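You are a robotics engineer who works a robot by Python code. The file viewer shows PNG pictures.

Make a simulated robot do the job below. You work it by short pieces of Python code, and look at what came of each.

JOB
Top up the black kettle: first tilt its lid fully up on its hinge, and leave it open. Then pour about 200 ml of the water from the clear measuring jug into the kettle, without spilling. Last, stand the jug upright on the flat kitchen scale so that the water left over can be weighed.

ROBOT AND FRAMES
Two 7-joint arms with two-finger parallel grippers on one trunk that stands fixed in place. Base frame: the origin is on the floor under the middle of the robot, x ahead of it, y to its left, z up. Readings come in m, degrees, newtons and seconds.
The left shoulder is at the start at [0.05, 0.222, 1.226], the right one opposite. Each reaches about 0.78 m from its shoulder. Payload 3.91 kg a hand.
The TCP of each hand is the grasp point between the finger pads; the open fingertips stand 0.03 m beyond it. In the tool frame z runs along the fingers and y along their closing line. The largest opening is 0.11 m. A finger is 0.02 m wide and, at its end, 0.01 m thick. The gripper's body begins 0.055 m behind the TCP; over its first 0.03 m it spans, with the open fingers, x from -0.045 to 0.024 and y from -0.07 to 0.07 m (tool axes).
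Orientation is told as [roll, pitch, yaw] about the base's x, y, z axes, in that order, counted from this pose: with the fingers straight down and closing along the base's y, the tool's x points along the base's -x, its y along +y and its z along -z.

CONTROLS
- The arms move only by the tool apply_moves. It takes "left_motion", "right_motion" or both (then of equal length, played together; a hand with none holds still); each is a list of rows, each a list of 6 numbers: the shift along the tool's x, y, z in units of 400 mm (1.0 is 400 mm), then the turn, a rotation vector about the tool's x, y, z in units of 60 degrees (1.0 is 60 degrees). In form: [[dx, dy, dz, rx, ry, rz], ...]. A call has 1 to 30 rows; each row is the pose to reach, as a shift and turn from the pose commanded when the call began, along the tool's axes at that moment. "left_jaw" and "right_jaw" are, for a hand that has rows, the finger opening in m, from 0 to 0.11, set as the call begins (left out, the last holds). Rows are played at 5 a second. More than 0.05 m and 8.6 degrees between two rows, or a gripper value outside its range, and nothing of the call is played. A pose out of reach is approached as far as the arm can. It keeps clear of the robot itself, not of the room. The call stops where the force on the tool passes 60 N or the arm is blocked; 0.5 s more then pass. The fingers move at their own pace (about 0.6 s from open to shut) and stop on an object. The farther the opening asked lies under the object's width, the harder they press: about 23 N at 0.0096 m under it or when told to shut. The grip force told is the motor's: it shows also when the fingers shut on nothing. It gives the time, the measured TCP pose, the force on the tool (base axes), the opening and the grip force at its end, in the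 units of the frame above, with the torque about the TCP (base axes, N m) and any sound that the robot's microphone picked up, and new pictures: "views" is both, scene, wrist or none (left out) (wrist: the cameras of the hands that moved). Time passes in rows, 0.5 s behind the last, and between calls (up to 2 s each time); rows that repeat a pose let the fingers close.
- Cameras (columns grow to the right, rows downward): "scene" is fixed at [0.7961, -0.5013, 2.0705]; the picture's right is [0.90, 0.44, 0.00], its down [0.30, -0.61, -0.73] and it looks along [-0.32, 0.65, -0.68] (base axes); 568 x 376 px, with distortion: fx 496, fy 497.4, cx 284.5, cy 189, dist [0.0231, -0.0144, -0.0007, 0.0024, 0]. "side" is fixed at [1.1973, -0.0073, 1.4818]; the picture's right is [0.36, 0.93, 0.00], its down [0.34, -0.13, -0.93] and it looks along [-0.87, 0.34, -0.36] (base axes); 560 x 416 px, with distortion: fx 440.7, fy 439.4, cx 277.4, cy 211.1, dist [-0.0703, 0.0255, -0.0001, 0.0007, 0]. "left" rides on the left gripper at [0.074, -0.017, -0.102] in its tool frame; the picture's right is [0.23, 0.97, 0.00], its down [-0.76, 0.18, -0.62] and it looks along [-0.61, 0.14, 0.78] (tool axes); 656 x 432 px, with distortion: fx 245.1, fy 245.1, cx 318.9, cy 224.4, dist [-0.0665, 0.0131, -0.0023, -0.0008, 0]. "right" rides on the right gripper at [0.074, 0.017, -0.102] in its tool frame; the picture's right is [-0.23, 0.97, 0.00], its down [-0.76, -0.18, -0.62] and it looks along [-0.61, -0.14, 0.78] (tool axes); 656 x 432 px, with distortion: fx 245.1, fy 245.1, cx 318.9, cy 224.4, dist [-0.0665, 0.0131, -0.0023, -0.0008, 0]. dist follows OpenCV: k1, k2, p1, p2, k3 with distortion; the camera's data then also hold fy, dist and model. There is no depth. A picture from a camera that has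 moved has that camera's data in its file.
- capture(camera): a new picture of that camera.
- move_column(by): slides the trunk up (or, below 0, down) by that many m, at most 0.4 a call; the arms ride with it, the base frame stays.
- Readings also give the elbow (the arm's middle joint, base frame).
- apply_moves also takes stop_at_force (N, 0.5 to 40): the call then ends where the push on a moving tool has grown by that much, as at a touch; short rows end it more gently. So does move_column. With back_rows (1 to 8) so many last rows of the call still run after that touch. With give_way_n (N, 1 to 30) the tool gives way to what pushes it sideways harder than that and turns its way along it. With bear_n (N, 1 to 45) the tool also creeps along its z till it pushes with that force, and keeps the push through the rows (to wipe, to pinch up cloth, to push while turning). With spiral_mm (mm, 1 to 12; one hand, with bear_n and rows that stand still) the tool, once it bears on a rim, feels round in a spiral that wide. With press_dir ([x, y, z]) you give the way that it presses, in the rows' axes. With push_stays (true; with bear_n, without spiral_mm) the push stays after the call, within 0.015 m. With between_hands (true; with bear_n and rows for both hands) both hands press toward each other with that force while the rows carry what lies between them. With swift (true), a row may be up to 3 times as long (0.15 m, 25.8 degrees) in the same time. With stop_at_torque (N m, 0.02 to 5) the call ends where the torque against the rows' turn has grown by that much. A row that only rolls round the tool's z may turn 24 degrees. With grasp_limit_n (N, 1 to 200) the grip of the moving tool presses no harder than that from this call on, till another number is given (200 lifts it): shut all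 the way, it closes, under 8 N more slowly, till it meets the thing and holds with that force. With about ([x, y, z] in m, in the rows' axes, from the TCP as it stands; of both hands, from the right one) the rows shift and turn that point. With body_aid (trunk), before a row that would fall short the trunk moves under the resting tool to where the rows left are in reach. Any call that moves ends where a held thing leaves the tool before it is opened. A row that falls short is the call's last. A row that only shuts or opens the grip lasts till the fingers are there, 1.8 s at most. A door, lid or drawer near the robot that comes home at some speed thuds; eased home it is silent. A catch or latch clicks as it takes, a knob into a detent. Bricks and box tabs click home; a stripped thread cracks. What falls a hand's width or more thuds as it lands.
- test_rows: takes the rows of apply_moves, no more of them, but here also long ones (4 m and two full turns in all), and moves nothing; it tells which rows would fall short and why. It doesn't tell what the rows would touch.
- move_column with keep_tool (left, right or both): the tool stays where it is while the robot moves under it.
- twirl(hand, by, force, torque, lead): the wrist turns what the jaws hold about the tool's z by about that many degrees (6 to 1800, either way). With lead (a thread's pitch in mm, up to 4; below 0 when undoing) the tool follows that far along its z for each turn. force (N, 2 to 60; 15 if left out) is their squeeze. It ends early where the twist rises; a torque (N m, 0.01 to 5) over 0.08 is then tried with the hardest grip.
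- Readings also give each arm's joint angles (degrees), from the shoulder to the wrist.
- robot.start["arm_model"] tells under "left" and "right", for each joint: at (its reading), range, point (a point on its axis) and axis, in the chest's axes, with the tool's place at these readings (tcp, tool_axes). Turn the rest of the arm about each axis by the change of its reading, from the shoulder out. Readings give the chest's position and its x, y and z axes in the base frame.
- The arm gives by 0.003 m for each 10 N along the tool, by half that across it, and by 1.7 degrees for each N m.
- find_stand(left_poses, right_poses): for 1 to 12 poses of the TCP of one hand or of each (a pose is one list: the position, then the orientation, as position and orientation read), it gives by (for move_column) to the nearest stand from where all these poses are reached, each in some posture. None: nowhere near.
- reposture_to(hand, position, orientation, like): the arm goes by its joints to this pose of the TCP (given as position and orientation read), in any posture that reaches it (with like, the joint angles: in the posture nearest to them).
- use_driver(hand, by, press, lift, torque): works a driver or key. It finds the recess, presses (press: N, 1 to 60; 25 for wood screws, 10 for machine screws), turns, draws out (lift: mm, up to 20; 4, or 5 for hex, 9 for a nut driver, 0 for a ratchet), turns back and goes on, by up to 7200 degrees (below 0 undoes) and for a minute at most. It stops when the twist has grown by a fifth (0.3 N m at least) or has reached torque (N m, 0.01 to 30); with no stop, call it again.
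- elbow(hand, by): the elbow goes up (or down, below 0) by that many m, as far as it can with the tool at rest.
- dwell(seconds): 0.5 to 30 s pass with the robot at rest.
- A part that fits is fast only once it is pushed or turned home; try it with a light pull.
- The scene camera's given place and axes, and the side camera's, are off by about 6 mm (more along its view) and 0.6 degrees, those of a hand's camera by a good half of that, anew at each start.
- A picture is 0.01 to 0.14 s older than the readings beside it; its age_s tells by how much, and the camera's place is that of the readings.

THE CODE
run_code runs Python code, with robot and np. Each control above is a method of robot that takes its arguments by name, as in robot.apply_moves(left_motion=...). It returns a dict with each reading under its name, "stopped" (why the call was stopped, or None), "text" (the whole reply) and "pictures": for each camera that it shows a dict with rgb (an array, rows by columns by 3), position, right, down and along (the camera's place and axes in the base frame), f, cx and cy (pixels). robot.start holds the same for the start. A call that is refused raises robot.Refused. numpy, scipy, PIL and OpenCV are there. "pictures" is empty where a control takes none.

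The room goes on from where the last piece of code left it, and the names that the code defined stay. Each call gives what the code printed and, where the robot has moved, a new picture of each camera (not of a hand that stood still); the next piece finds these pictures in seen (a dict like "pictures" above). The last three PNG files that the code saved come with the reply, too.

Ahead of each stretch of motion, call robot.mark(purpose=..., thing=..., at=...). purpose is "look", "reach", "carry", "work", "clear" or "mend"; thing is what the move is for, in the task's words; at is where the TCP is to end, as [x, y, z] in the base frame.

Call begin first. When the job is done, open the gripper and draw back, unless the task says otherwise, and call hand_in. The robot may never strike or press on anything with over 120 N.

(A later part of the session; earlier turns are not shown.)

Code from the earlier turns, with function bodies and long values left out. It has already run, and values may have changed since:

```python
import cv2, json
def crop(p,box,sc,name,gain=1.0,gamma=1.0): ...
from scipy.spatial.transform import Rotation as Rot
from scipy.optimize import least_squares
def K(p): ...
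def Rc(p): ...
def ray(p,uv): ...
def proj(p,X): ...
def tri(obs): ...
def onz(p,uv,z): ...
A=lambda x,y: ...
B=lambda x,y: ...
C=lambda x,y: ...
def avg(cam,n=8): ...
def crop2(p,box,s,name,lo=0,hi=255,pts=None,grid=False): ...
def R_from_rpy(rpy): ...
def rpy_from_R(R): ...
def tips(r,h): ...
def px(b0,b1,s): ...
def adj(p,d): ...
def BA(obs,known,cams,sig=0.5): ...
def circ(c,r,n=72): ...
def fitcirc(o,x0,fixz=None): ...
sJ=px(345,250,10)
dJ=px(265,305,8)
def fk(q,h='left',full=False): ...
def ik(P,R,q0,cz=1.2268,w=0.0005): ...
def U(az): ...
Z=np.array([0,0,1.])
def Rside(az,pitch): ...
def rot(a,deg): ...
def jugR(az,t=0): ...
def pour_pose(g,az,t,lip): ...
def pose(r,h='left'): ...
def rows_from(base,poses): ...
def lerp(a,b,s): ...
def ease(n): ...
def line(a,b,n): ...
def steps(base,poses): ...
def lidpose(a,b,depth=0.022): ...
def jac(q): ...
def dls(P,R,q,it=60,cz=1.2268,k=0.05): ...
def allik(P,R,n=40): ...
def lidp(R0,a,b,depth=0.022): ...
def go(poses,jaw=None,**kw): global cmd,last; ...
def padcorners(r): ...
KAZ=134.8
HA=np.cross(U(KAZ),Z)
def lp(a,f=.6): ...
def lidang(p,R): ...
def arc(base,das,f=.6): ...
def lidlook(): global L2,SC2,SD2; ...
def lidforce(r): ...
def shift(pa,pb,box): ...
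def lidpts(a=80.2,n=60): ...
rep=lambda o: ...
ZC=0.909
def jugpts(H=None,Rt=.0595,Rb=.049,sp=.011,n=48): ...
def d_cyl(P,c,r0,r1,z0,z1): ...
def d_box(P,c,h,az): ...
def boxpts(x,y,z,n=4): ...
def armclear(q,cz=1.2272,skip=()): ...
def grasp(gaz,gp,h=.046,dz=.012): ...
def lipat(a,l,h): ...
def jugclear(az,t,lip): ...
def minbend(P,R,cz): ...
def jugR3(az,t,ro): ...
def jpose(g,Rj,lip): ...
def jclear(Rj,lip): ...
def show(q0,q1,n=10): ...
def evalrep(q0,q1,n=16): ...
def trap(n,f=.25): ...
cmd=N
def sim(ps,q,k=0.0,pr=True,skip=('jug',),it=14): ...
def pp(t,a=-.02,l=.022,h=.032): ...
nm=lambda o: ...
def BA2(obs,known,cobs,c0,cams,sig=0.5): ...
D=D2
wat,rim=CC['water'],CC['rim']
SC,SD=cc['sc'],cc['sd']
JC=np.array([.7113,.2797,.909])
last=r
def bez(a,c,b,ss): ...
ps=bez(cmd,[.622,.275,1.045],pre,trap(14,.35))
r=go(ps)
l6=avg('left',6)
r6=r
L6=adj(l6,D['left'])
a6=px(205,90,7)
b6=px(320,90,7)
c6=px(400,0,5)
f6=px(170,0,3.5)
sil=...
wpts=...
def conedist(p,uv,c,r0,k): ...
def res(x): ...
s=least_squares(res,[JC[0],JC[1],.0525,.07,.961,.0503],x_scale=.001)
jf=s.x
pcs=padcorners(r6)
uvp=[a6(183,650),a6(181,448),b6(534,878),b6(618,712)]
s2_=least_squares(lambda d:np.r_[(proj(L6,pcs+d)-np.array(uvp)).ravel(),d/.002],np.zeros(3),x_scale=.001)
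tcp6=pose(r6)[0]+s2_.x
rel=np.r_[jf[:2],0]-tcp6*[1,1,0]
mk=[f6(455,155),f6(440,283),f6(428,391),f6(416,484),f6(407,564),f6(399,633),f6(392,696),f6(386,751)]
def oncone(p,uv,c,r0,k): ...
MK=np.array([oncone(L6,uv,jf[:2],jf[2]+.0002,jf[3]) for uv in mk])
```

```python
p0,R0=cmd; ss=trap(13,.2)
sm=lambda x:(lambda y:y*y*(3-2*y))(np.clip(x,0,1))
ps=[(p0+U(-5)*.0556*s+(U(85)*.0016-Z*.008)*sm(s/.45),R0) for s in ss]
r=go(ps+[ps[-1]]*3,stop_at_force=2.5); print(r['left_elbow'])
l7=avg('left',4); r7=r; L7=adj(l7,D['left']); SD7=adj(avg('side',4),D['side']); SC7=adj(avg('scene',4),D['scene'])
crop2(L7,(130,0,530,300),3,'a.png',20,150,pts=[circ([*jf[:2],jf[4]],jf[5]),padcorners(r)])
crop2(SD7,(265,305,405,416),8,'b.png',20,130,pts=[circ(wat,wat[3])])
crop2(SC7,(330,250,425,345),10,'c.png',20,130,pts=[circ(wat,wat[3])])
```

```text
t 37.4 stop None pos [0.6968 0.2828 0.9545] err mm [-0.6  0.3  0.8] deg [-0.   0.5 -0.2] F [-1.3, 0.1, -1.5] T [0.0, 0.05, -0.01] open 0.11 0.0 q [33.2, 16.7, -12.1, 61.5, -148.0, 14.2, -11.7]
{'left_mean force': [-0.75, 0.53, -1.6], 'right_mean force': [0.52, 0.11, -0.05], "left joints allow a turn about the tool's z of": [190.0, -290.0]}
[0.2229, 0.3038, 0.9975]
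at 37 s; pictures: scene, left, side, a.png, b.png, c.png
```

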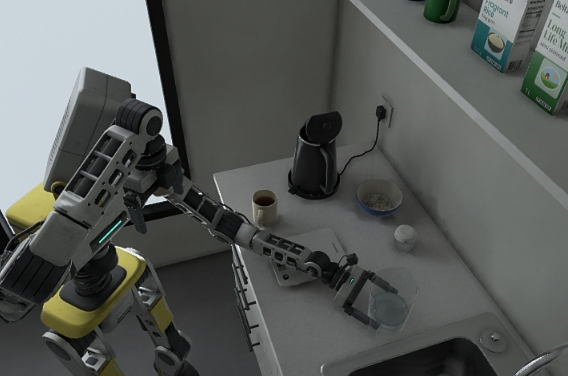

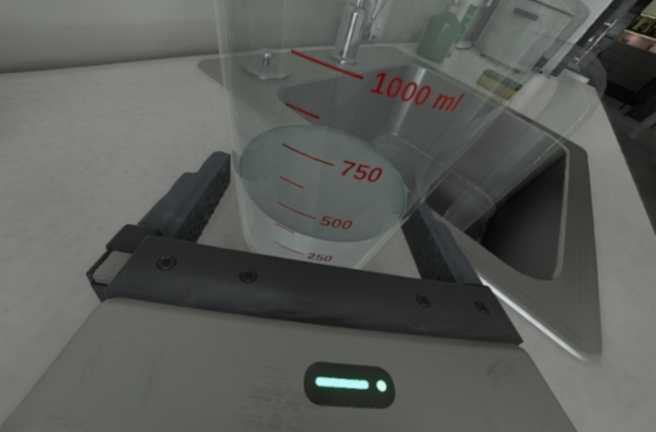

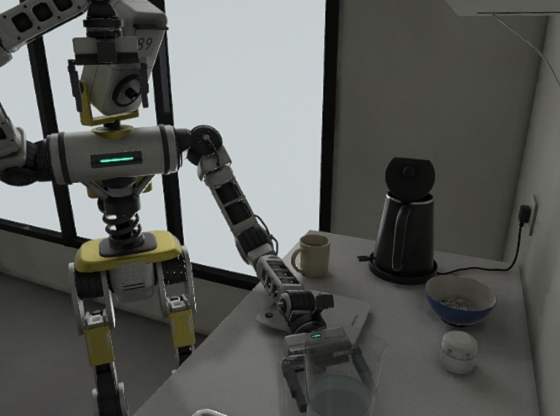

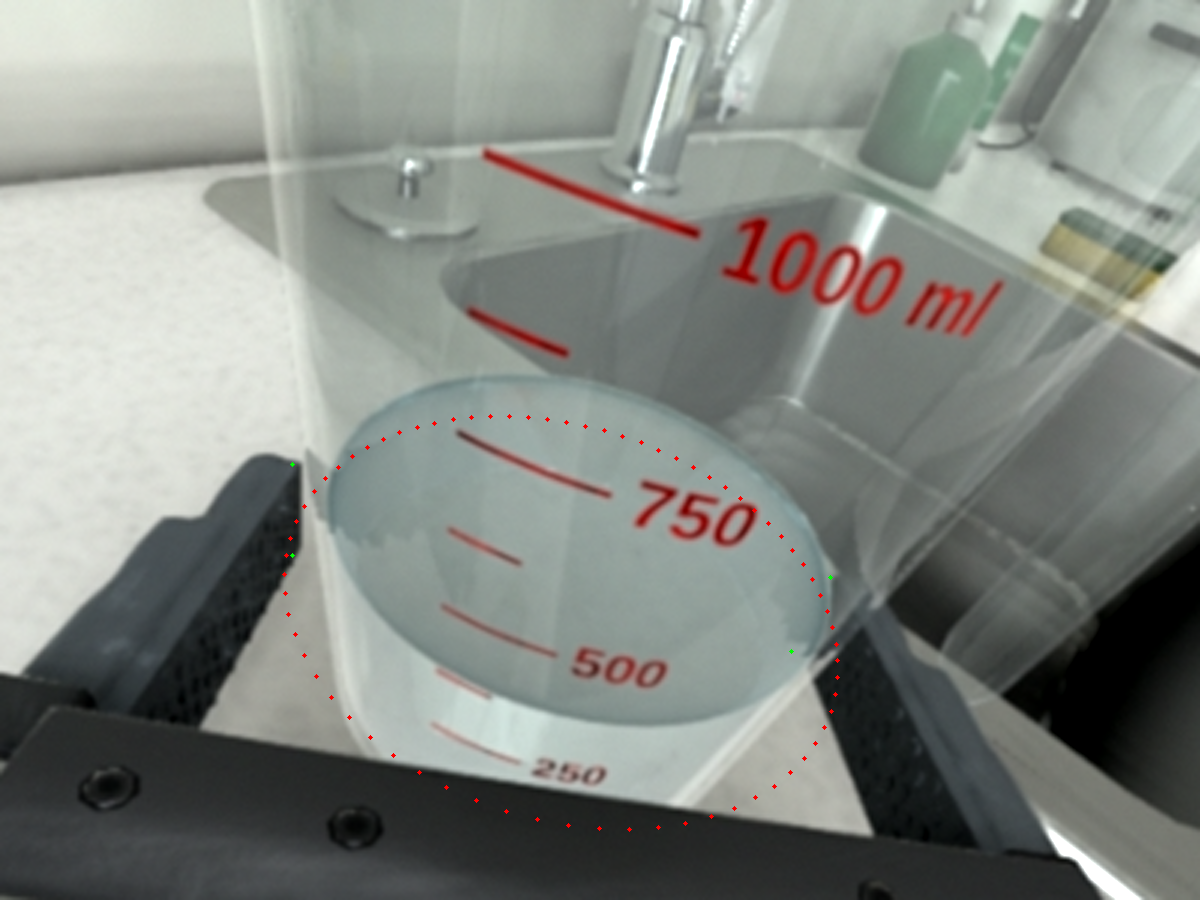

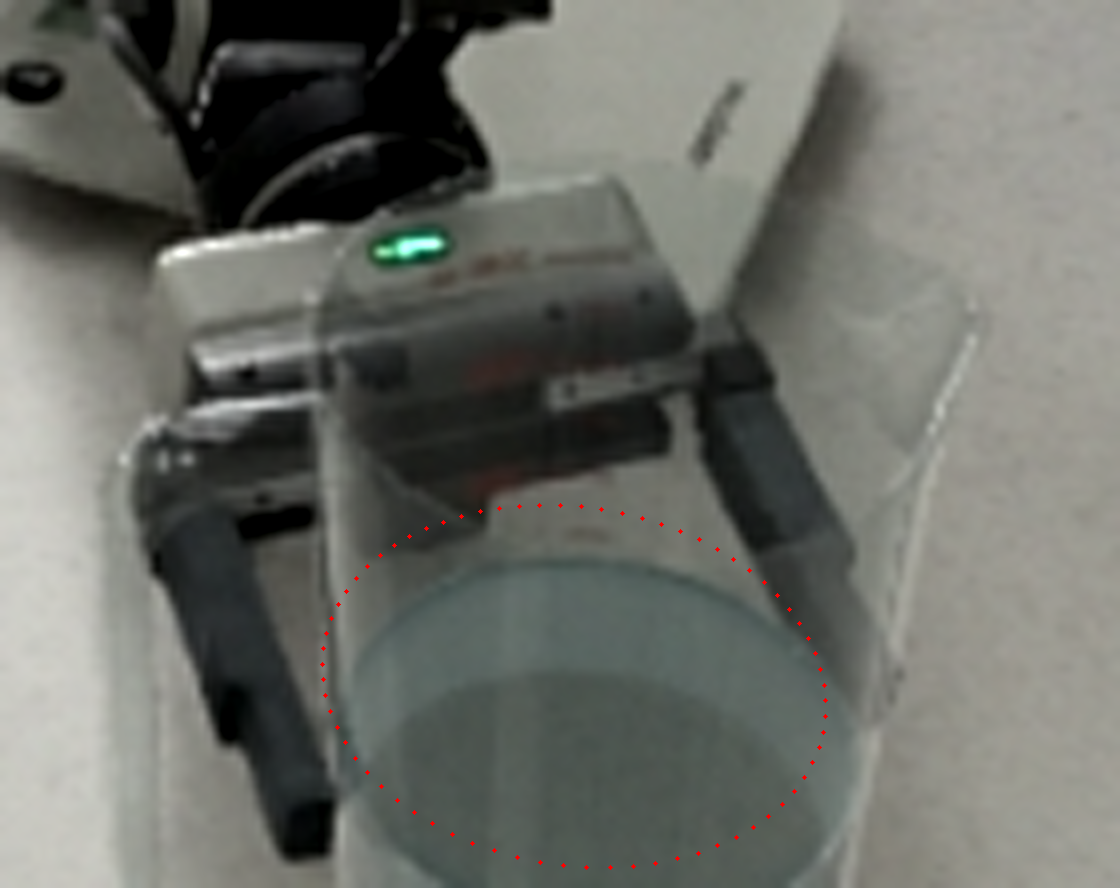

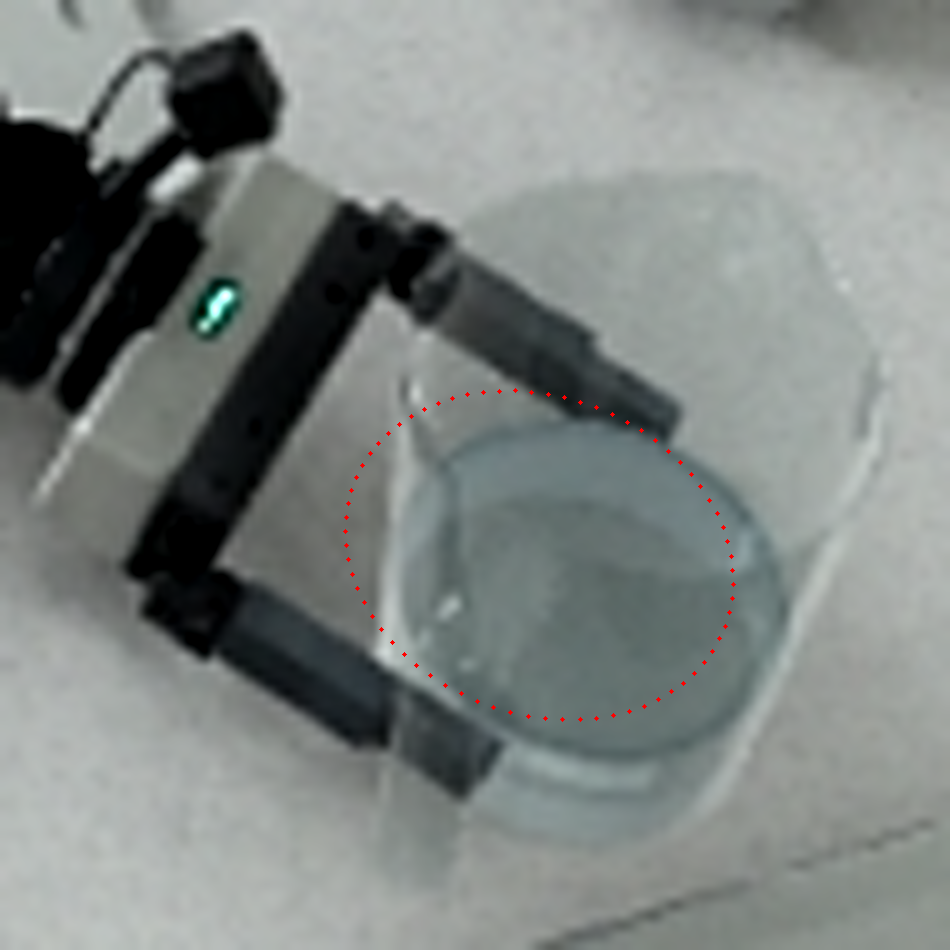

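```python
# calibrate the hand camera in the tool frame from picture 6
pT,RT6=pose(r6); pT=pT+s2_.x
CT=dict(L6); CT['position']=RT6.T@(L6['position']-pT); CT['right'],CT['down'],CT['along']=Rc(L6)@RT6
def handcam(pic,ps):
    q=dict(pic); q['position']=ps[0]+ps[1]@CT['position']; q['right'],q['down'],q['along']=Rc(CT)@ps[1].T; return q
mkr=[f6(614,213),f6(517,314),f6(552,437),f6(477,510),f6(507,601),f6(447,655),f6(473,727),f6(425,769)]
MKR=np.array([oncone(L6,uv,jf[:2],jf[2]+.0002,jf[3]) for uv in mkr]);print(MKR[:,2]-MK[:,2])
J0=np.array([jf[0],jf[1],ZC]); JAZ0=84.5
MJ=(np.vstack([MK,MKR])-J0)@jugR(JAZ0)   # marks in the jug frame
g7=px(130,0,3)
uv7={0:g7(486,153),1:g7(471,311),2:g7(459,433),3:g7(449,529),4:g7(443,606),5:g7(437,670),6:g7(433,724),8:g7(697,234),9:g7(567,353),10:g7(609,495),11:g7(520,563),12:g7(555,655),13:g7(490,696),14:g7(520,763)}
idx=list(uv7);UV=np.array([uv7[i] for i in idx]); H7=handcam(l7,pose(r7))
s=least_squares(lambda x:(proj(H7,J0+x[:3]+MJ[idx]@(Rot.from_rotvec(x[3:]).as_matrix()@jugR(JAZ0)).T)-UV).ravel(),np.r_[.017,0,0,0,0,0],x_scale=.001);print('6dof',s.x[:3],np.degrees(s.x[3:]),np.abs(s.fun).max())
s=least_squares(lambda x:(proj(H7,J0+x[:3]+MJ[idx]@jugR(JAZ0+x[3]).T)-UV).ravel(),np.r_[.017,0,0,0]);print('4dof',s.x,np.abs(s.fun).max())
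w7=[g7(*q) for q in[(328,500),(365,425),(480,376),(600,385),(720,445),(805,530),(831,610),(790,680),(650,724),(520,705),(420,650),(350,570)]]
c7,rr=fitcirc([(H7,uv) for uv in w7],[.73,.28,.96,.05],jf[4]);print(c7,rr)
for c in(J0+s.x[:3],c7[:3]):
    rel=c-pose(r7)[0];print('ahead',rel@U(-5),'left',rel@U(85))
sJ7=px(330,250,10)
print(fitcirc([(SC7,sJ7(*q)) for q in[(400,570),(445,460),(570,422),(690,455),(770,540),(785,615),(740,715),(620,760),(500,728)]],[.73,.28,.96,.05],wat[2]))
print(pose(r7)[1][:,2],padcorners(r7))
```

```text
[-0.0002 -0.0001 -0.     -0.0001  0.0002 -0.0002  0.0001 -0.0001]
6dof [ 0.0162 -0.0016  0.0007] [-0.0347 -0.0537 -2.7805] 0.5304024237959197
4dof [ 0.0162 -0.0016  0.0006 -2.7894] 0.5995258037135045
[0.7275 0.279  0.9599 0.0498] [-0.2 -0.5  0.8  1.5 -1.8 -0.8  1.   0.2  0.   0.5 -0.1 -0.7  0. ]
ahead 0.03052731410644863 left -0.001132276292741252
ahead 0.030961089029401513 left -0.0011365794206997116
(array([0.7274, 0.2761, 0.9613, 0.0507]), array([-1.2, -0.2, -0. ,  1.2,  0.4, -1.1, -0.9,  0.7,  1.2,  0. ]))
[ 0.9759 -0.089  -0.1994] [[0.7291 0.3351 0.9386]
 [0.733  0.3347 0.9582]
 [0.7191 0.2255 0.9388]
 [0.7231 0.2252 0.9584]]
at 37 s; pictures: none, as the robot has not moved
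```

```python
ZC=.910
JC=J0+np.array([.0162,-.0016,0]);JC[2]=ZC; JAZ=JAZ0-2.8; JH=1.0550-ZC; LIP=np.array([.071,0,JH]); JP=jugpts()
MJ=MJ-np.array([0,0,.001])
Rg=Rside(-5,14.5); Pg=cmd[0]+U(-5)*.0165+U(85)*-.0003; Pg[2]=.9445
G=(Pg,Rg); g=(jugR(JAZ).T@(Pg-JC),jugR(JAZ).T@Rg)
qg=sim([G],np.array(last['left_joint angles']))
up=(G[0]+np.array([-.03,0,.12]),G[1])
for PAZ,RO in[(50,-8),(52,-8),(54,-8),(50,0),(48,0)]:
    st=pp(0,-.09,.022,.12)
    seq=[G,up]+[lerp(up,st,s) for s in(.25,.5,.75,1)]+[pp(30,-.06,.022,.07),pp(55),pp(65),pp(72),pp(76),pp(80),pp(84)]
    print(PAZ,RO,minbend(*pp(78),1.2272),jclear(jugR3(PAZ,78,RO),lipat(-.02,.022,.032)),robot.test_rows(left_motion=rows_from(cmd,seq))['text'][:150])
```

```text
[0.714 0.281 0.944] [  38.   16.  -15.   54. -147.   14.  -12.] 0.0 [0.243 0.299 1.013] ('counter', np.float64(0.004))
50 -8 (np.float64(117.0), np.float64(0.542)) {'lid': 0.0119, 'kettle': 0.0298, 'mug': 0.1618, 'switch': 0.203} every row is in reach
52 -8 (np.float64(113.4), np.float64(0.535)) {'lid': 0.0114, 'kettle': 0.0298, 'mug': 0.1598, 'switch': 0.202} every row is in reach
54 -8 (np.float64(109.8), np.float64(0.527)) {'lid': 0.0111, 'kettle': 0.0298, 'mug': 0.1578, 'switch': 0.201} every row is in reach
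50 0 (np.float64(111.6), np.float64(0.531)) {'lid': 0.002, 'kettle': 0.0298, 'mug': 0.1583, 'switch': 0.2015} every row is in reach
48 0 (np.float64(115.2), np.float64(0.538)) {'lid': 0.0028, 'kettle': 0.0298, 'mug': 0.1603, 'switch': 0.2024} every row is in reach
at 37 s; pictures: scene, side
```

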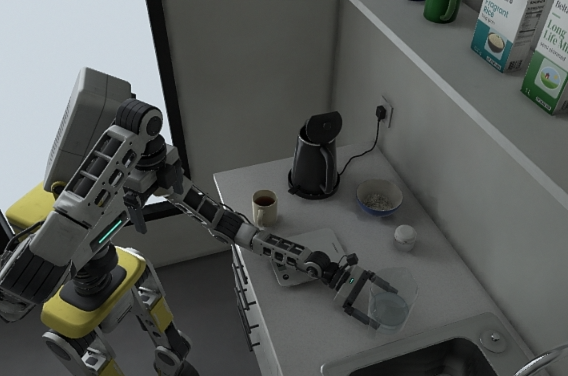

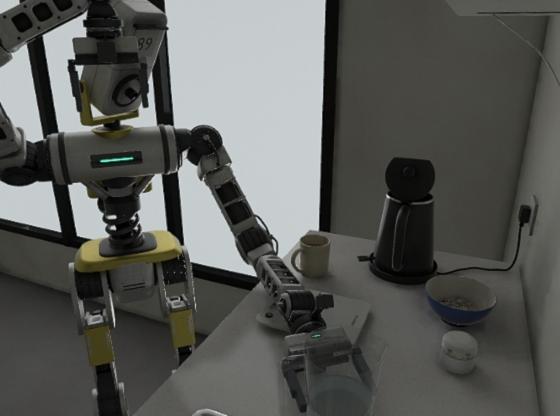

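```python
robot.mark(purpose='mend',thing='clear measuring jug',at=list(map(float,G[0])))
p0,R0=cmd; dv=G[0]-p0; dh=dv*[1,1,0]
ps=[(p0+Z*dv[2]*sm(s/.55)+dh*sm((s-.42)/.58),lerp(cmd,G,sm(s/.5))[1]) for s in np.arange(1,11)/10]
r=go(ps+[ps[-1]]*3,stop_at_force=6); print(r['left_elbow'])
l8=avg('left',4); r8=r; H8=handcam(l8,pose(r)); SC8=adj(avg('scene',4),D['scene'])
crop2(H8,(130,0,530,300),3,'a.png',20,150,pts=[circ([*JC[:2],jf[4]],jf[5]),padcorners(r),JC+MJ@jugR(JAZ).T])
crop2(SC8,(330,250,425,345),10,'c.png',20,130,pts=[circ([0.7274,0.2761,0.9613],.0507)])
```

```text
t 40.2 stop None pos [0.7142 0.2815 0.9448] err mm [0.4 0.7 0.3] deg [-0.1 -0.3 -0.2] F [-1.0, 0.4, -0.4] T [-0.02, -0.02, 0.03] open 0.11 0.0 q [38.4, 16.3, -15.3, 53.3, -144.8, 13.6, -13.5]
{'left_mean force': [-0.02, -0.02, -0.11], 'right_mean force': [-0.13, 0.24, -0.19], "left joints allow a turn about the tool's z of": [190.0, -280.0]}
[0.2451, 0.3025, 1.0149]
at 40 s; pictures: scene, left, side, a.png, c.png
```

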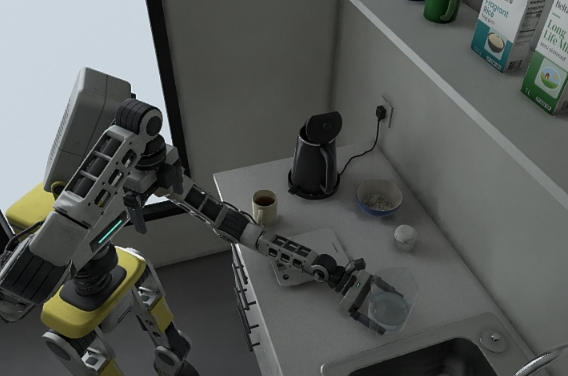

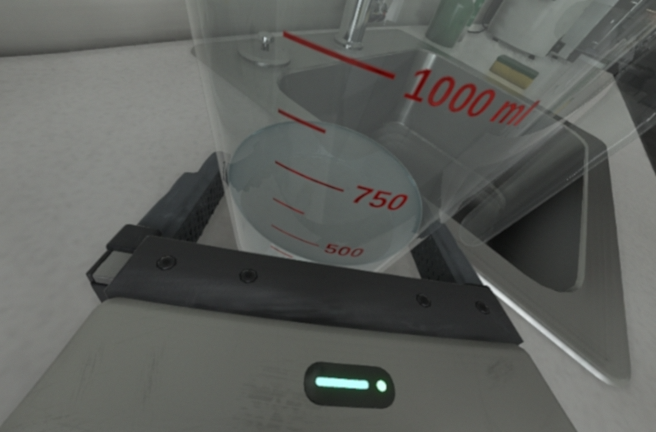

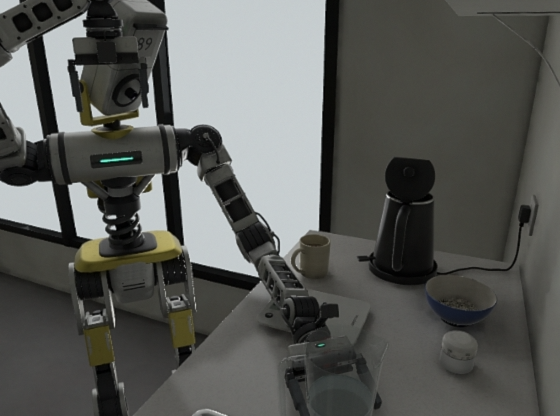

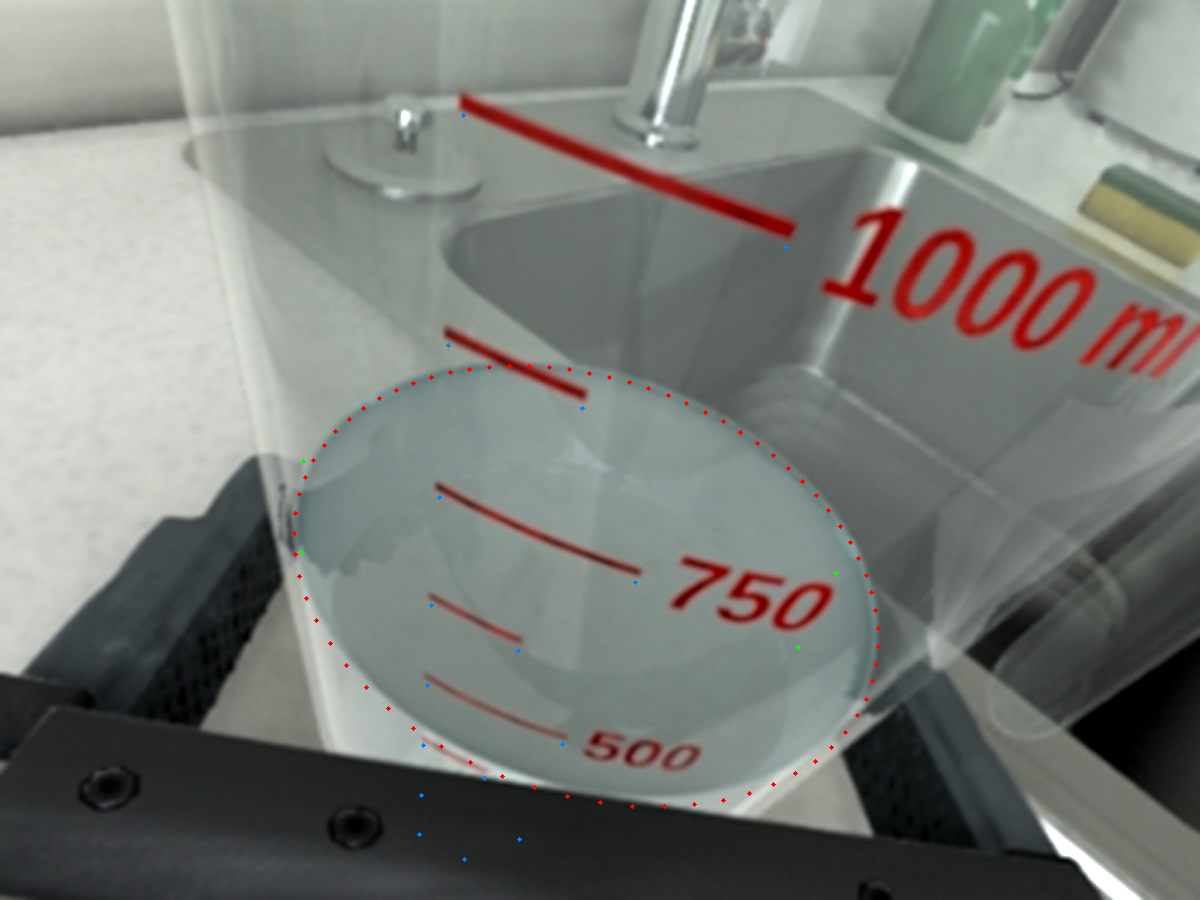

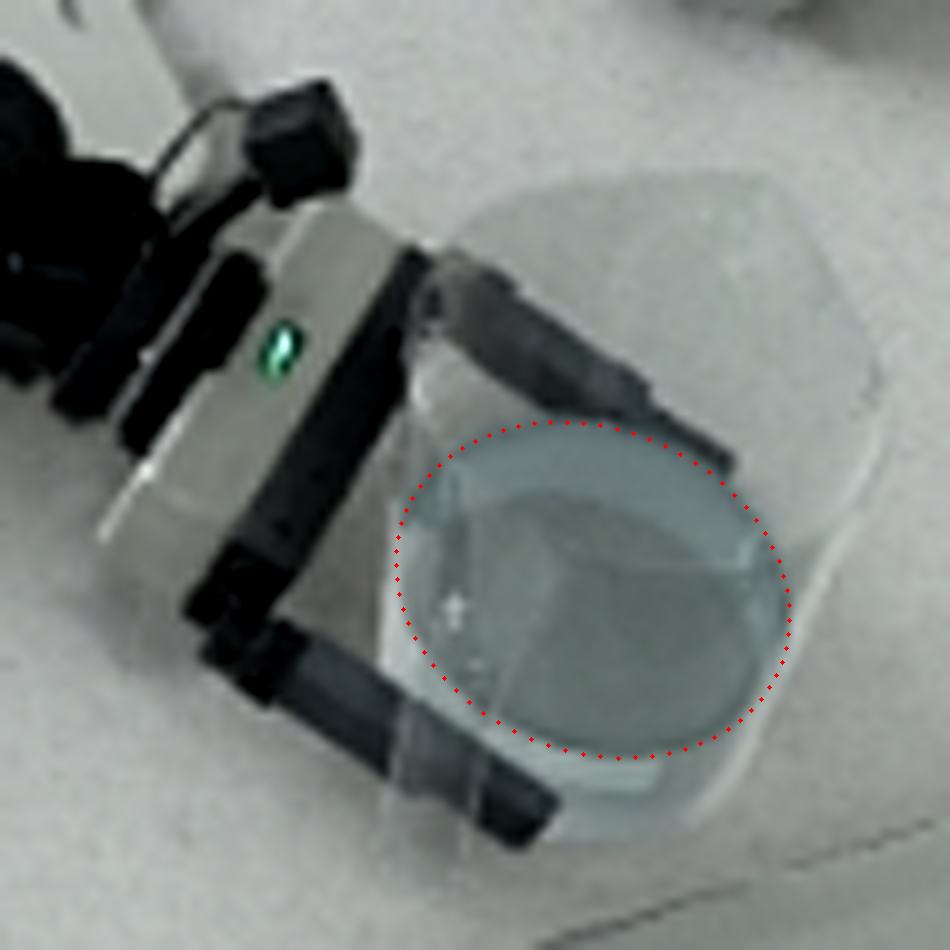

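```python
from scipy import ndimage as ndi
MJ=MJ+np.array([0,0,.001])
def arcs():
    out=[]
    for i in range(5):
        a,b=MJ[i],MJ[i+8]; ta,tb=np.arctan2(a[1],a[0]),np.arctan2(b[1],b[0]); t=np.linspace(ta,tb,9); rr=(np.hypot(*a[:2])+np.hypot(*b[:2]))/2
        out.append(np.c_[rr*np.cos(t),rr*np.sin(t),np.full(9,(a[2]+b[2])/2)])
    return out
ARC=arcs()
def inhand(pic,g0,verbose=True):
    """jug pose in the tool frame from the red marks; returns g=(tcp in jug frame, tool axes in jug frame)"""
    a=pic['rgb'].astype(float); red=(a[...,0]-(a[...,1]+a[...,2])/2)/(a.mean(2)+15)
    lab,n=ndi.label(red>0.09,np.ones((3,3)))
    segs=[]
    for i,sl in enumerate(ndi.find_objects(lab)):
        yy,xx=np.nonzero(lab[sl]==i+1); yy=yy+sl[0].start; xx=xx+sl[1].start
        if len(xx)<20: continue
        w=red[yy,xx]; P=np.c_[xx,yy].astype(float); m=np.average(P,0,w); ev,V=np.linalg.eigh(np.cov((P-m).T,aweights=w))
        if ev[1]<40 or ev[0]>ev[1]/25: continue
        u=V[:,1]*np.sign(V[0,1]); hl=np.sqrt(3*ev[1]); segs.append((m-u*hl,m+u*hl))
    Rj0=g0[1].T; o0=-Rj0@g0[0]
    def pred(x):
        Rj=Rot.from_rotvec(x[3:]).as_matrix()@Rj0; out=[]
        for A_ in ARC:
            uv=proj(CT,o0+x[:3]+A_@Rj.T); off=(uv[4]-(uv[0]+uv[-1])/2); u=uv[-1]-uv[0];u/=np.linalg.norm(u); off=(off-u*(off@u))*2/3
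            out.append(np.r_[uv[0]+off,uv[-1]+off])
        return np.array(out)
    p0=pred(np.zeros(6)); Sg=np.array([np.r_[a_,b_] for a_,b_ in segs]); mt=[]
    for i in range(5):
        d=np.abs(Sg-p0[i]).max(1); j=d.argmin()
        if d[j]<22: mt.append((i,j))
    ii=[m[0] for m in mt]; ob_=Sg[[m[1] for m in mt]]
    s=least_squares(lambda x:(pred(x)[ii]-ob_).ravel(),np.zeros(6),x_scale=.001)
    Rj=Rot.from_rotvec(s.x[3:]).as_matrix()@Rj0; o=o0+s.x[:3]
    if verbose: print('marks',ii,'res',np.abs(s.fun).max().round(2),'lip in tool',(o+Rj@LIP).round(4),'base',o.round(4),'turn',np.degrees(s.x[3:]).round(2))
    return (-Rj.T@o,Rj.T)
g_open=(jugR(JAZ).T@(pose(r8)[0]-JC),jugR(JAZ).T@pose(r8)[1])
gm8=inhand(l8,g_open)
robot.mark(purpose='reach',thing='clear measuring jug',at=list(map(float,G[0])))
r=go([cmd],jaw=0.0); r9=r
l9=avg('left',4); gm9=inhand(l9,gm8)
```

```text
marks [0, 1, 2, 3, 4] res 2.35 lip in tool [ 0.112  -0.0704 -0.0138] base [-0.029  -0.0011  0.0234] turn [1.84 1.27 0.16]
t 41.6 stop None pos [0.714  0.2819 0.9445] err mm [0.2 1.1 0. ] deg [-0.1  0.  -0.2] F [0.2, -0.2, -0.7] T [0.01, -0.03, 0.02] open 0.1085 22.9 q [38.4, 16.2, -15.0, 53.6, -145.2, 14.4, -13.3]
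{'left_mean force': [-0.19, -0.06, 0.1], 'right_mean force': [-0.03, 0.1, 0.08], "left joints allow a turn about the tool's z of": [190.0, -280.0]}
marks [0, 1, 2, 3, 4] res 3.2 lip in tool [ 0.1123 -0.07   -0.0141] base [-0.0285 -0.0006  0.0236] turn [-0.42  0.4   0.07]
at 42 s; pictures: scene, side
```

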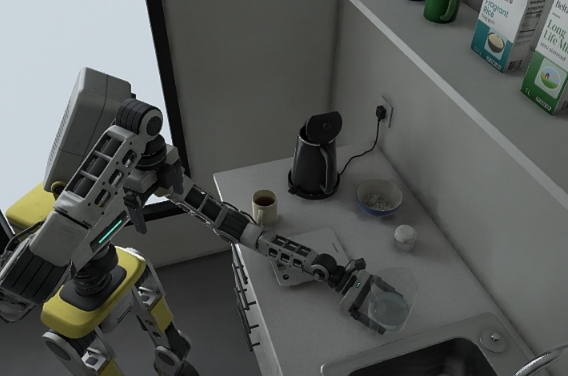

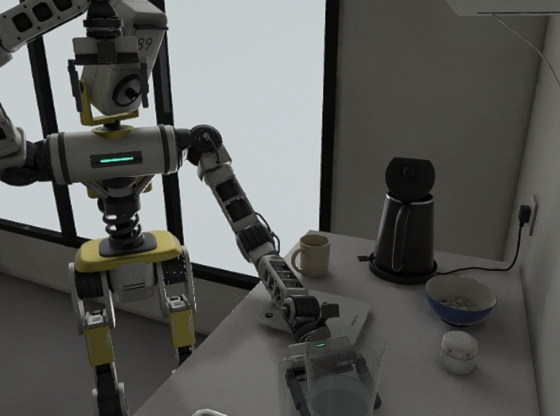

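```python
uv8={0:(464,101),1:(448,331),2:(438,486),3:(432,596),4:(427,677),8:(790,230),9:(584,395),10:(639,573),11:(520,641),12:(565,737)}
idx=list(uv8);UV=np.array([g7(*uv8[i]) for i in idx])
s=least_squares(lambda x:(proj(H8,JC+x[:3]+MJ[idx]@(Rot.from_rotvec(x[3:]).as_matrix()@jugR(JAZ)).T)-UV).ravel(),np.zeros(6),x_scale=.001);print('6dof',s.x[:3],np.degrees(s.x[3:]),np.abs(s.fun).max())
s=least_squares(lambda x:(proj(H8,JC+x[:3]+MJ[idx]@jugR(JAZ+x[3]).T)-UV).ravel(),np.zeros(4));print('4dof',s.x,np.abs(s.fun).max())
Rj=jugR(JAZ+s.x[3]); gref=(Rj.T@(pose(r8)[0]-JC-s.x[:3]),Rj.T@pose(r8)[1]); print(gref)
def redmap(pic,sg):
    a=pic['rgb'].astype(float); red=(a[...,0]-(a[...,1]+a[...,2])/2); red=np.clip(red-3,0,None)
    loc=ndi.gaussian_filter(ndi.maximum_filter(red,11),3)+3
    return ndi.gaussian_filter(red/loc,sg)
def jug_in_tool(g): Rj=g[1].T; return -Rj@g[0],Rj
m=redmap(l8,1.5); yy,xx=np.nonzero(m>.03); keep=(yy<262)&(xx>250)&(xx<505); yy,xx=yy[keep][::2],xx[keep][::2]
o_,Rj_=jug_in_tool(gref)
q_=cv2.undistortPoints(np.c_[xx,yy].astype(float)[:,None,:],K(CT),np.array(CT['dist']))[:,0]
d_=np.c_[q_,np.ones(len(q_))]@Rc(CT)@Rj_; c_=Rj_.T@(CT['position']-o_)
k_=jf[3]; rb=jf[2]+.0002-k_*.051
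aa=d_[:,0]**2+d_[:,1]**2-(k_*d_[:,2])**2; bb=2*(c_[0]*d_[:,0]+c_[1]*d_[:,1]-(rb+k_*c_[2])*k_*d_[:,2]); c2=c_[0]**2+c_[1]**2-(rb+k_*c_[2])**2
disc=bb*bb-4*aa*c2; okk=disc>0; PJ=(c_+d_*((-bb-np.sqrt(np.abs(disc)))/(2*aa))[:,None])[okk]; RYX=(yy[okk],xx[okk])
def track(pic,g0=None):
    o0,R0=jug_in_tool(gref); x=np.zeros(6)
    if g0 is not None:
        o1,R1=jug_in_tool(g0); x=np.r_[o1-o0,Rot.from_matrix(R1@R0.T).as_rotvec()]
    for sg in(6,3,1.5):
        ref=redmap(l8,sg)[RYX]; cur=redmap(pic,sg)
        def f(x):
            uv=proj(CT,o0+x[:3]+PJ@(Rot.from_rotvec(x[3:]).as_matrix()@R0).T); return ndi.map_coordinates(cur,[uv[:,1],uv[:,0]],order=1)-ref
        def J(x):
            h=np.r_[[5e-5]*3,[5e-4]*3]; return np.array([(f(x+np.eye(6)[i]*h[i])-f(x-np.eye(6)[i]*h[i]))/(2*h[i]) for i in range(6)]).T
        s=least_squares(f,x,jac=J,x_scale=np.r_[[.001]*3,[.01]*3],max_nfev=25); x=s.x
    Rj=Rot.from_rotvec(x[3:]).as_matrix()@R0;o=o0+x[:3]
    print('rms',np.sqrt(np.mean(s.fun**2)).round(3),'lip shift mm',((o+Rj@LIP-o0-R0@LIP)*1000).round(1),'grip shift',((o+Rj@(Z*.04)-o0-R0@(Z*.04))*1000).round(1),'turn',np.degrees(x[3:]).round(2))
    return (-Rj.T@o,Rj.T)
g=track(l9)
SCL=np.array([.468,.379,.9298])
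robot.mark(purpose='carry',thing='clear measuring jug',at=[.20,.59,1.13])
up=(cmd[0]+np.array([-.012,0.002,.055]),cmd[1])
ps=bez(cmd,cmd[0]+Z*.03,up,ease(7))
r=go(ps+[ps[-1]]*5); r10=r; l10=avg('left',3); g=track(l10); print(r['left_elbow'])
```

```text
6dof [ 0.001   0.0001 -0.0001] [-0.0907 -0.2585  0.3222] 0.7436308907878129
4dof [ 0.0007  0.0003 -0.0004  0.3787] 0.7536624076563498
(array([0.0003, 0.0138, 0.0352]), array([[ 0.0121, -0.9989,  0.046 ],
       [-0.245 , -0.0475, -0.9684],
       [ 0.9694,  0.0004, -0.2453]]))
rms 0.046 lip shift mm [ 0.4  0.1 -0.7] grip shift [0.5 0.1 0.1] turn [-0.05  0.49  0.03]
t 44.1 stop None pos [0.7023 0.2833 0.9996] err mm [0.5 0.5 0.1] deg [-0.1  0.3 -0.3] F [-0.5, -0.1, -5.1] T [0.01, 0.07, 0.02] open 0.1085 22.8 q [35.7, 15.7, -7.9, 67.9, -153.8, 27.4, -8.5]
{'left_mean force': [0.08, -0.27, -4.94], 'right_mean force': [-0.2, -0.1, -0.22], "left joints allow a turn about the tool's z of": [200.0, -160.0]}
rms 0.083 lip shift mm [ 0.4  0.1 -0.7] grip shift [ 0.4 -0.   0.1] turn [0.01 0.46 0.09]
[0.2327, 0.2998, 1.0056]
at 44 s; pictures: scene, left, side
```

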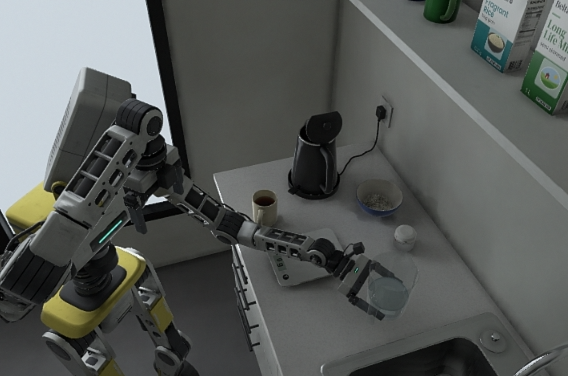

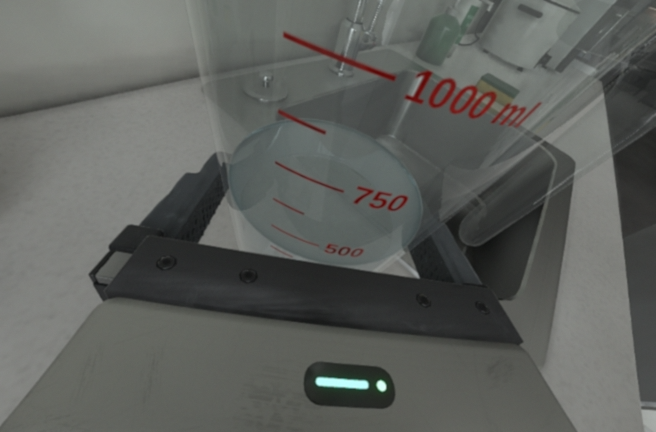

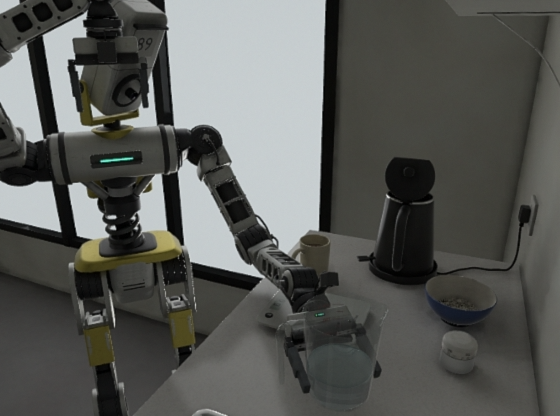

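```python
# inside of the jug as a point grid
st_=.001
gx,gy,gz=np.meshgrid(np.arange(-.06,.072,st_)+st_/2,np.arange(-.06,.06,st_)+st_/2,np.arange(.004,.146,st_)+st_/2,indexing='ij')
def rin(h,t,sp): return .0511+.0661*(h-.05)+sp*np.exp(-(t/.4)**2)*np.clip((h-.111)/.035,0,1)**1.5
VG={sp:np.c_[gx.ravel(),gy.ravel(),gz.ravel()][(np.hypot(gx,gy)<rin(gz,np.arctan2(gy,gx),sp)).ravel()].astype(np.float32) for sp in(0,.012)}
def vol_below(upj,lev,sp=.012): return float(np.clip((lev-VG[sp]@upj.astype(np.float32))/st_+.5,0,1).sum()*1e-3)
def vhold(Rj,sp):
    upj=Rj.T@Z; t=np.linspace(-1,1,201); r_=rin(.146,t,sp); lev=(np.c_[r_*np.cos(t),r_*np.sin(t),np.full(201,.146)]@upj).min(); return vol_below(upj,lev,sp)
print('marks',[round(vol_below(Z,h-.001)) for h in MJ[:8,2]],'V0',vol_below(Z,.0499))
for t in range(60,86,2): print(t,round(vhold(jugR3(0,t,-8),.012)),round(vhold(jugR3(0,t,-8),0)))
KC=np.array([.3345,.6822,1.1198]); HG=np.array([.3769,.6399,1.1218])
PAZ=54;RO=-8
def jugstate(ps_,g):
    Rj=ps_[1]@g[1].T; o=ps_[0]-Rj@g[0]; return Rj,o+Rj@LIP
from scipy.interpolate import CubicSpline, PchipInterpolator
stg=pp(0,-.105,.012,.115); print(stg[0],jclear(*jugstate(stg,g)))
def carry(a,b,c1,c2,ss,rs=None):
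    rs=rs or (lambda s:s)
    return [((1-s)**3*a[0]+3*s*(1-s)**2*np.array(c1)+3*s*s*(1-s)*np.array(c2)+s**3*b[0],lerp(a,b,rs(s))[1]) for s in ss]
ps=carry(cmd,stg,[.62,.30,1.16],[.33,.40,1.16],trap(26,.35)); print(steps(cmd,ps))
for k in(0,.03):
    q=np.array(last['left_joint angles'])
    for i,(P,R) in enumerate(ps):
        q,e,er=dls(P,R,q,14,k=k)
        if i%2: print(P.round(3),q.round(),round(e,4),(fk(q,full=True)[2][3]+Z*1.2272).round(3),armclear(q,skip=['jug']),min(jclear(*jugstate((P,R),g)).items(),key=lambda a:a[1]))
print(robot.test_rows(left_motion=rows_from(cmd,ps+[pp(30,-.06,.022,.07),pp(55),pp(70),pp(84)]))['text'])
```

```text
marks [985, 861, 739, 616, 495, 375, 251, 129] V0 354.5512390136719
60 261 389
62 221 345
64 183 304
66 148 264
68 116 226
70 87 190
72 62 156
74 40 124
76 22 95
78 9 69
80 2 46
82 0 26
84 0 10
[0.1923 0.5756 1.1247] {'lid': 0.0754, 'kettle': 0.0646, 'mug': 0.0927, 'switch': 0.1415}
(np.float64(0.0363530500912696), np.float64(1.8694172963548419))
[0.697 0.284 1.008] [  35.   16.   -8.   71. -154.   29.   -8.] 0.0 [0.23  0.303 1.004] ('mug', np.float64(0.029)) ('mug', 0.381)
[0.682 0.287 1.03 ] [  33.   19.   -7.   77. -151.   34.   -8.] 0.0 [0.221 0.318 1.003] ('mug', np.float64(0.019)) ('mug', 0.3673)
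[0.654 0.296 1.06 ] [  30.   24.   -6.   87. -145.   40.   -8.] 0.0 [0.204 0.343 1.002] ('mug', np.float64(0.004)) ('mug', 0.3398)
[0.611 0.31  1.09 ] [  25.   31.   -3.   98. -137.   46.   -8.] 0.0 [0.177 0.376 1.005] ('mug', np.float64(0.006)) ('mug', 0.2994)
[0.557 0.33  1.114] [  17.   40.    5.  108. -125.   49.   -9.] 0.0 [0.135 0.413 1.014] ('mug', np.float64(0.016)) ('mug', 0.251)
[0.499 0.355 1.13 ] [   4.   46.   18.  116. -110.   50.  -14.] 0.0 [0.082 0.441 1.027] ('mug', np.float64(0.049)) ('mug', 0.1988)
[0.437 0.386 1.14 ] [-10.  46.  37. 120. -94.  56. -25.] 0.0 [0.03  0.445 1.03 ] ('counter', np.float64(0.08)) ('mug', 0.1474)
[0.375 0.421 1.143] [-19.  41.  54. 119. -80.  67. -36.] 0.0 [-0.006  0.431  1.022] ('lid', np.float64(0.078)) ('mug', 0.1102)
[0.314 0.461 1.142] [-23.  39.  67. 113. -69.  81. -46.] 0.0 [-0.029  0.422  1.02 ] ('lid', np.float64(0.062)) ('lid', 0.0929)
[0.262 0.503 1.138] [-26.  39.  76. 103. -62.  93. -53.] 0.0 [-0.04   0.425  1.028] ('lid', np.float64(0.059)) ('lid', 0.0678)
[0.223 0.541 1.131] [-28.  42.  81.  92. -59. 103. -60.] 0.0 [-0.045  0.435  1.041] ('kettle', np.float64(0.053)) ('lid', 0.0658)
[0.2   0.566 1.127] [-29.  45.  83.  82. -58. 109. -65.] 0.0 [-0.044  0.446  1.054] ('kettle', np.float64(0.048)) ('kettle', 0.0655)
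[0.192 0.576 1.125] [-30.  46.  84.  79. -58. 111. -67.] 0.0 [-0.043  0.45   1.059] ('kettle', np.float64(0.046)) ('kettle', 0.0646)
[0.697 0.284 1.008] [  35.   16.   -7.   71. -153.   29.   -9.] 0.0 [0.23  0.301 1.003] ('mug', np.float64(0.031)) ('mug', 0.381)
[0.682 0.287 1.03 ] [  33.   19.   -7.   77. -150.   34.   -9.] 0.0 [0.222 0.315 1.002] ('mug', np.float64(0.021)) ('mug', 0.3673)
[0.654 0.296 1.06 ] [  30.   24.   -6.   87. -145.   40.   -8.] 0.0 [0.205 0.34  1.001] ('mug', np.float64(0.005)) ('mug', 0.3398)
[0.611 0.31  1.09 ] [  25.   31.   -2.   98. -137.   46.   -8.] 0.0 [0.177 0.375 1.004] ('mug', np.float64(0.005)) ('mug', 0.2994)
[0.557 0.33  1.114] [  17.   40.    5.  108. -125.   49.   -9.] 0.0 [0.135 0.413 1.014] ('mug', np.float64(0.016)) ('mug', 0.251)
[0.499 0.355 1.13 ] [   3.   47.   18.  116. -110.   50.  -14.] 0.0 [0.081 0.443 1.029] ('mug', np.float64(0.05)) ('mug', 0.1988)
[0.437 0.386 1.14 ] [-11.  47.  37. 120. -93.  55. -25.] 0.0 [0.028 0.447 1.032] ('counter', np.float64(0.082)) ('mug', 0.1474)
[0.375 0.421 1.143] [-19.  42.  54. 119. -79.  67. -36.] 0.0 [-0.008  0.432  1.024] ('lid', np.float64(0.078)) ('mug', 0.1102)
[0.314 0.461 1.142] [-24.  39.  67. 113. -68.  80. -46.] 0.0 [-0.031  0.423  1.022] ('lid', np.float64(0.062)) ('lid', 0.0929)
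[0.262 0.503 1.138] [-27.  39.  76. 103. -61.  92. -54.] 0.0 [-0.045  0.426  1.031] ('lid', np.float64(0.059)) ('lid', 0.0678)
[0.223 0.541 1.131] [-31.  42.  81.  92. -57. 101. -61.] 0.0 [-0.054  0.437  1.047] ('kettle', np.float64(0.053)) ('lid', 0.0658)
[0.2   0.566 1.127] [-34.  45.  83.  82. -54. 106. -67.] 0.0 [-0.058  0.447  1.064] ('kettle', np.float64(0.048)) ('kettle', 0.0655)
[0.192 0.576 1.125] [-37.  47.  83.  79. -53. 107. -70.] 0.0 [-0.061  0.452  1.073] ('kettle', np.float64(0.046)) ('kettle', 0.0646)
every row is in reach
at 44 s; pictures: scene, side
```

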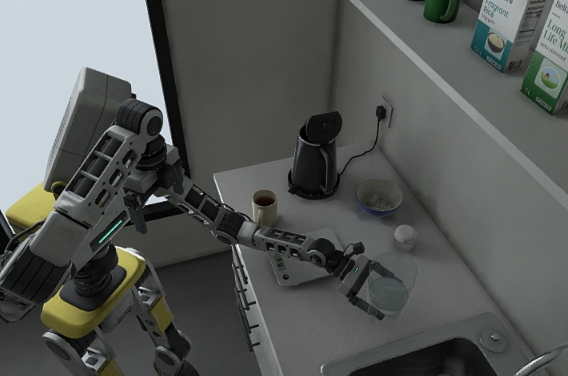

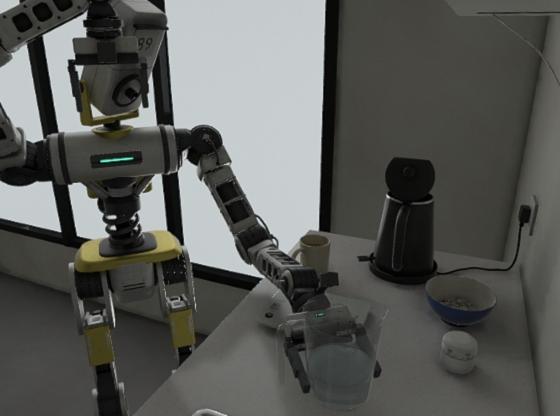

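```python
def lowpt(Rj,lip,sp=.012):
    t=np.linspace(-1,1,201); r_=rin(.146,t,sp); P=lip+(np.c_[r_*np.cos(t),r_*np.sin(t),np.full(201,JH)]-LIP)@Rj.T; p=P[P[:,2].argmin()]-KC
    return np.array([p@HA,p@U(KAZ),p[2]]).round(3).tolist()
for PAZ,RO in[(54,-8),(52,-6),(50,-4),(49,0)]:
  for a,l,h in[(-.02,.018,.036),(-.02,.022,.036)]:
    print(PAZ,RO,a,l,h,[(t,list(jclear(jugR3(PAZ,t,RO),lipat(a,l,h)).values())[:2],float(minbend(*pp(t,a,l,h),1.2272)[0])) for t in(48,56,66,73)],lowpt(jugR3(PAZ,62,RO),lipat(a,l,h)),lowpt(jugR3(PAZ,62,RO),lipat(a,l,h),0))
PAZ,RO=53,-7
stg0=(pp(22,-.062,.02,.085)[0],pp(0)[1]); stg=pp(22,-.062,.02,.085); print(stg[0],minbend(*stg,1.2272))
ss=trap(30,.33)
ps=carry(cmd,stg0,[.61,.27,1.19],[.30,.37,1.19],ss,lambda s:np.clip((s-.2)/.8,0,1)**1.25)
ps=[(P,rot(np.cross(Z,U(PAZ)),22*sm((i+1-19)/11))@R) for i,(P,R) in enumerate(ps)]; print(steps(cmd,ps),np.abs(ps[-1][1]-stg[1]).max())
q=np.array(last['left_joint angles'])
for i,(P,R) in enumerate(ps):
    q,e,er=dls(P,R,q,14,k=.01)
    if i%2: print(P.round(3),q.round(),round(e,4),(fk(q,full=True)[2][3]+Z*1.2272).round(3),armclear(q,skip=['jug']),min(jclear(*jugstate((P,R),g)).items(),key=lambda a:a[1]))
print(robot.test_rows(left_motion=rows_from(cmd,ps[1::2]+[pp(35,-.04,.022,.06),pp(55),pp(70),pp(78)]))['text'])
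```

```text
54 -8 -0.02 0.018 0.036 [(48, [0.0068, 0.0142], 106.0), (56, [0.0063, 0.0212], 107.2), (66, [0.0054, 0.0298], 108.4), (73, [0.0059, 0.0343], 109.0)] [-0.021, 0.021, 0.037] [-0.028, 0.027, 0.047]
54 -8 -0.02 0.022 0.036 [(48, [0.0107, 0.0147], 106.9), (56, [0.0097, 0.0216], 108.1), (66, [0.0093, 0.0301], 109.3), (73, [0.0099, 0.0343], 109.9)] [-0.021, 0.025, 0.037] [-0.028, 0.031, 0.047]
52 -6 -0.02 0.018 0.036 [(48, [0.0062, 0.0144], 106.7), (56, [0.0053, 0.0214], 108.3), (66, [0.0041, 0.03], 110.0), (73, [0.0045, 0.0343], 111.0)] [-0.021, 0.02, 0.037] [-0.027, 0.024, 0.048]
52 -6 -0.02 0.022 0.036 [(48, [0.0101, 0.0149], 107.6), (56, [0.0087, 0.0218], 109.2), (66, [0.008, 0.0303], 110.9), (73, [0.0083, 0.0343], 111.9)] [-0.021, 0.024, 0.037] [-0.027, 0.028, 0.048]
50 -4 -0.02 0.018 0.036 [(48, [0.0057, 0.0146], 107.4), (56, [0.0045, 0.0216], 109.3), (66, [0.0029, 0.0301], 111.6), (73, [0.003, 0.0343], 113.0)] [-0.021, 0.019, 0.037] [-0.027, 0.022, 0.048]
50 -4 -0.02 0.022 0.036 [(48, [0.0096, 0.015], 108.3), (56, [0.0078, 0.022], 110.2), (66, [0.0068, 0.0305], 112.5), (73, [0.0063, 0.0343], 113.9)] [-0.021, 0.023, 0.037] [-0.027, 0.026, 0.048]
49 0 -0.02 0.018 0.036 [(48, [0.003, 0.0143], 103.7), (56, [0.0002, 0.0213], 106.2), (66, [-0.0005, 0.03], 109.4), (73, [-0.0014, 0.0343], 111.6)] [-0.021, 0.018, 0.037] [-0.026, 0.018, 0.048]
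49 0 -0.02 0.022 0.036 [(48, [0.006, 0.0145], 104.6), (56, [0.0037, 0.0216], 107.1), (66, [0.0029, 0.0302], 110.3), (73, [0.0016, 0.0343], 112.5)] [-0.021, 0.022, 0.037] [-0.026, 0.022, 0.048]
[0.1954 0.5826 1.1284] (np.float64(98.7), np.float64(0.499))
(np.float64(0.03147720914518422), np.float64(3.543208984060721)) 2.220446049250313e-16
[0.698 0.282 1.007] [  35.   15.   -7.   71. -155.   29.   -8.] 0.0 [0.231 0.298 1.002] ('mug', np.float64(0.034)) ('mug', 0.3819)
[0.685 0.282 1.029] [  33.   15.   -5.   77. -157.   34.   -6.] 0.0 [0.224 0.299 0.998] ('mug', np.float64(0.035)) ('mug', 0.3713)
[0.662 0.283 1.058] [  31.   16.   -3.   87. -159.   42.   -3.] 0.0 [0.213 0.305 0.992] ('mug', np.float64(0.031)) ('mug', 0.3507)
[0.627 0.288 1.09 ] [  28.   19.   -1.   99. -159.   50.   -1.] 0.0 [0.198 0.316 0.986] ('mug', np.float64(0.026)) ('mug', 0.3201)
[0.582 0.299 1.118] [  23.   23.    3.  110. -152.   57.    0.] 0.0 [0.176 0.341 0.984] ('mug', np.float64(0.02)) ('mug', 0.2829)
[0.533 0.315 1.139] [  17.   30.    9.  120. -142.   61.    0.] 0.0 [0.145 0.372 0.987] ('counter', np.float64(0.029)) ('mug', 0.2428)
[0.48  0.336 1.154] [   8.   35.   21.  127. -129.   64.   -3.] 0.0 [0.103 0.4   0.993] ('counter', np.float64(0.039)) ('mug', 0.2026)
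[0.427 0.362 1.162] [  -2.   37.   37.  131. -112.   66.  -10.] 0.0 [0.056 0.412 0.997] ('counter', np.float64(0.055)) ('mug', 0.1638)
[0.374 0.393 1.165] [-10.  36.  53. 130. -95.  72. -21.] 0.0 [0.02  0.409 0.996] ('counter', np.float64(0.073)) ('mug', 0.1338)
[0.323 0.43  1.163] [-15.  34.  66. 124. -80.  81. -31.] 0.0 [-0.003  0.404  0.997] ('counter', np.float64(0.088)) ('mug', 0.1228)
[0.277 0.471 1.156] [-18.  36.  75. 114. -69.  92. -38.] 0.0 [-0.018  0.411  1.007] ('lid', np.float64(0.073)) ('lid', 0.088)
[0.239 0.513 1.147] [-22.  39.  80. 100. -62. 102. -42.] 0.0 [-0.028  0.427  1.024] ('lid', np.float64(0.067)) ('lid', 0.0584)
[0.214 0.549 1.138] [-25.  44.  82.  87. -58. 109. -45.] 0.0 [-0.032  0.444  1.046] ('kettle', np.float64(0.053)) ('lid', 0.0415)
[0.2   0.574 1.131] [-28.  49.  82.  76. -55. 114. -47.] 0.0 [-0.032  0.458  1.064] ('kettle', np.float64(0.045)) ('lid', 0.0407)
[0.195 0.583 1.128] [-29.  50.  81.  71. -54. 115. -48.] 0.0 [-0.033  0.464  1.074] ('kettle', np.float64(0.042)) ('lid', 0.0415)
every row is in reach
at 44 s; pictures: scene, side
```

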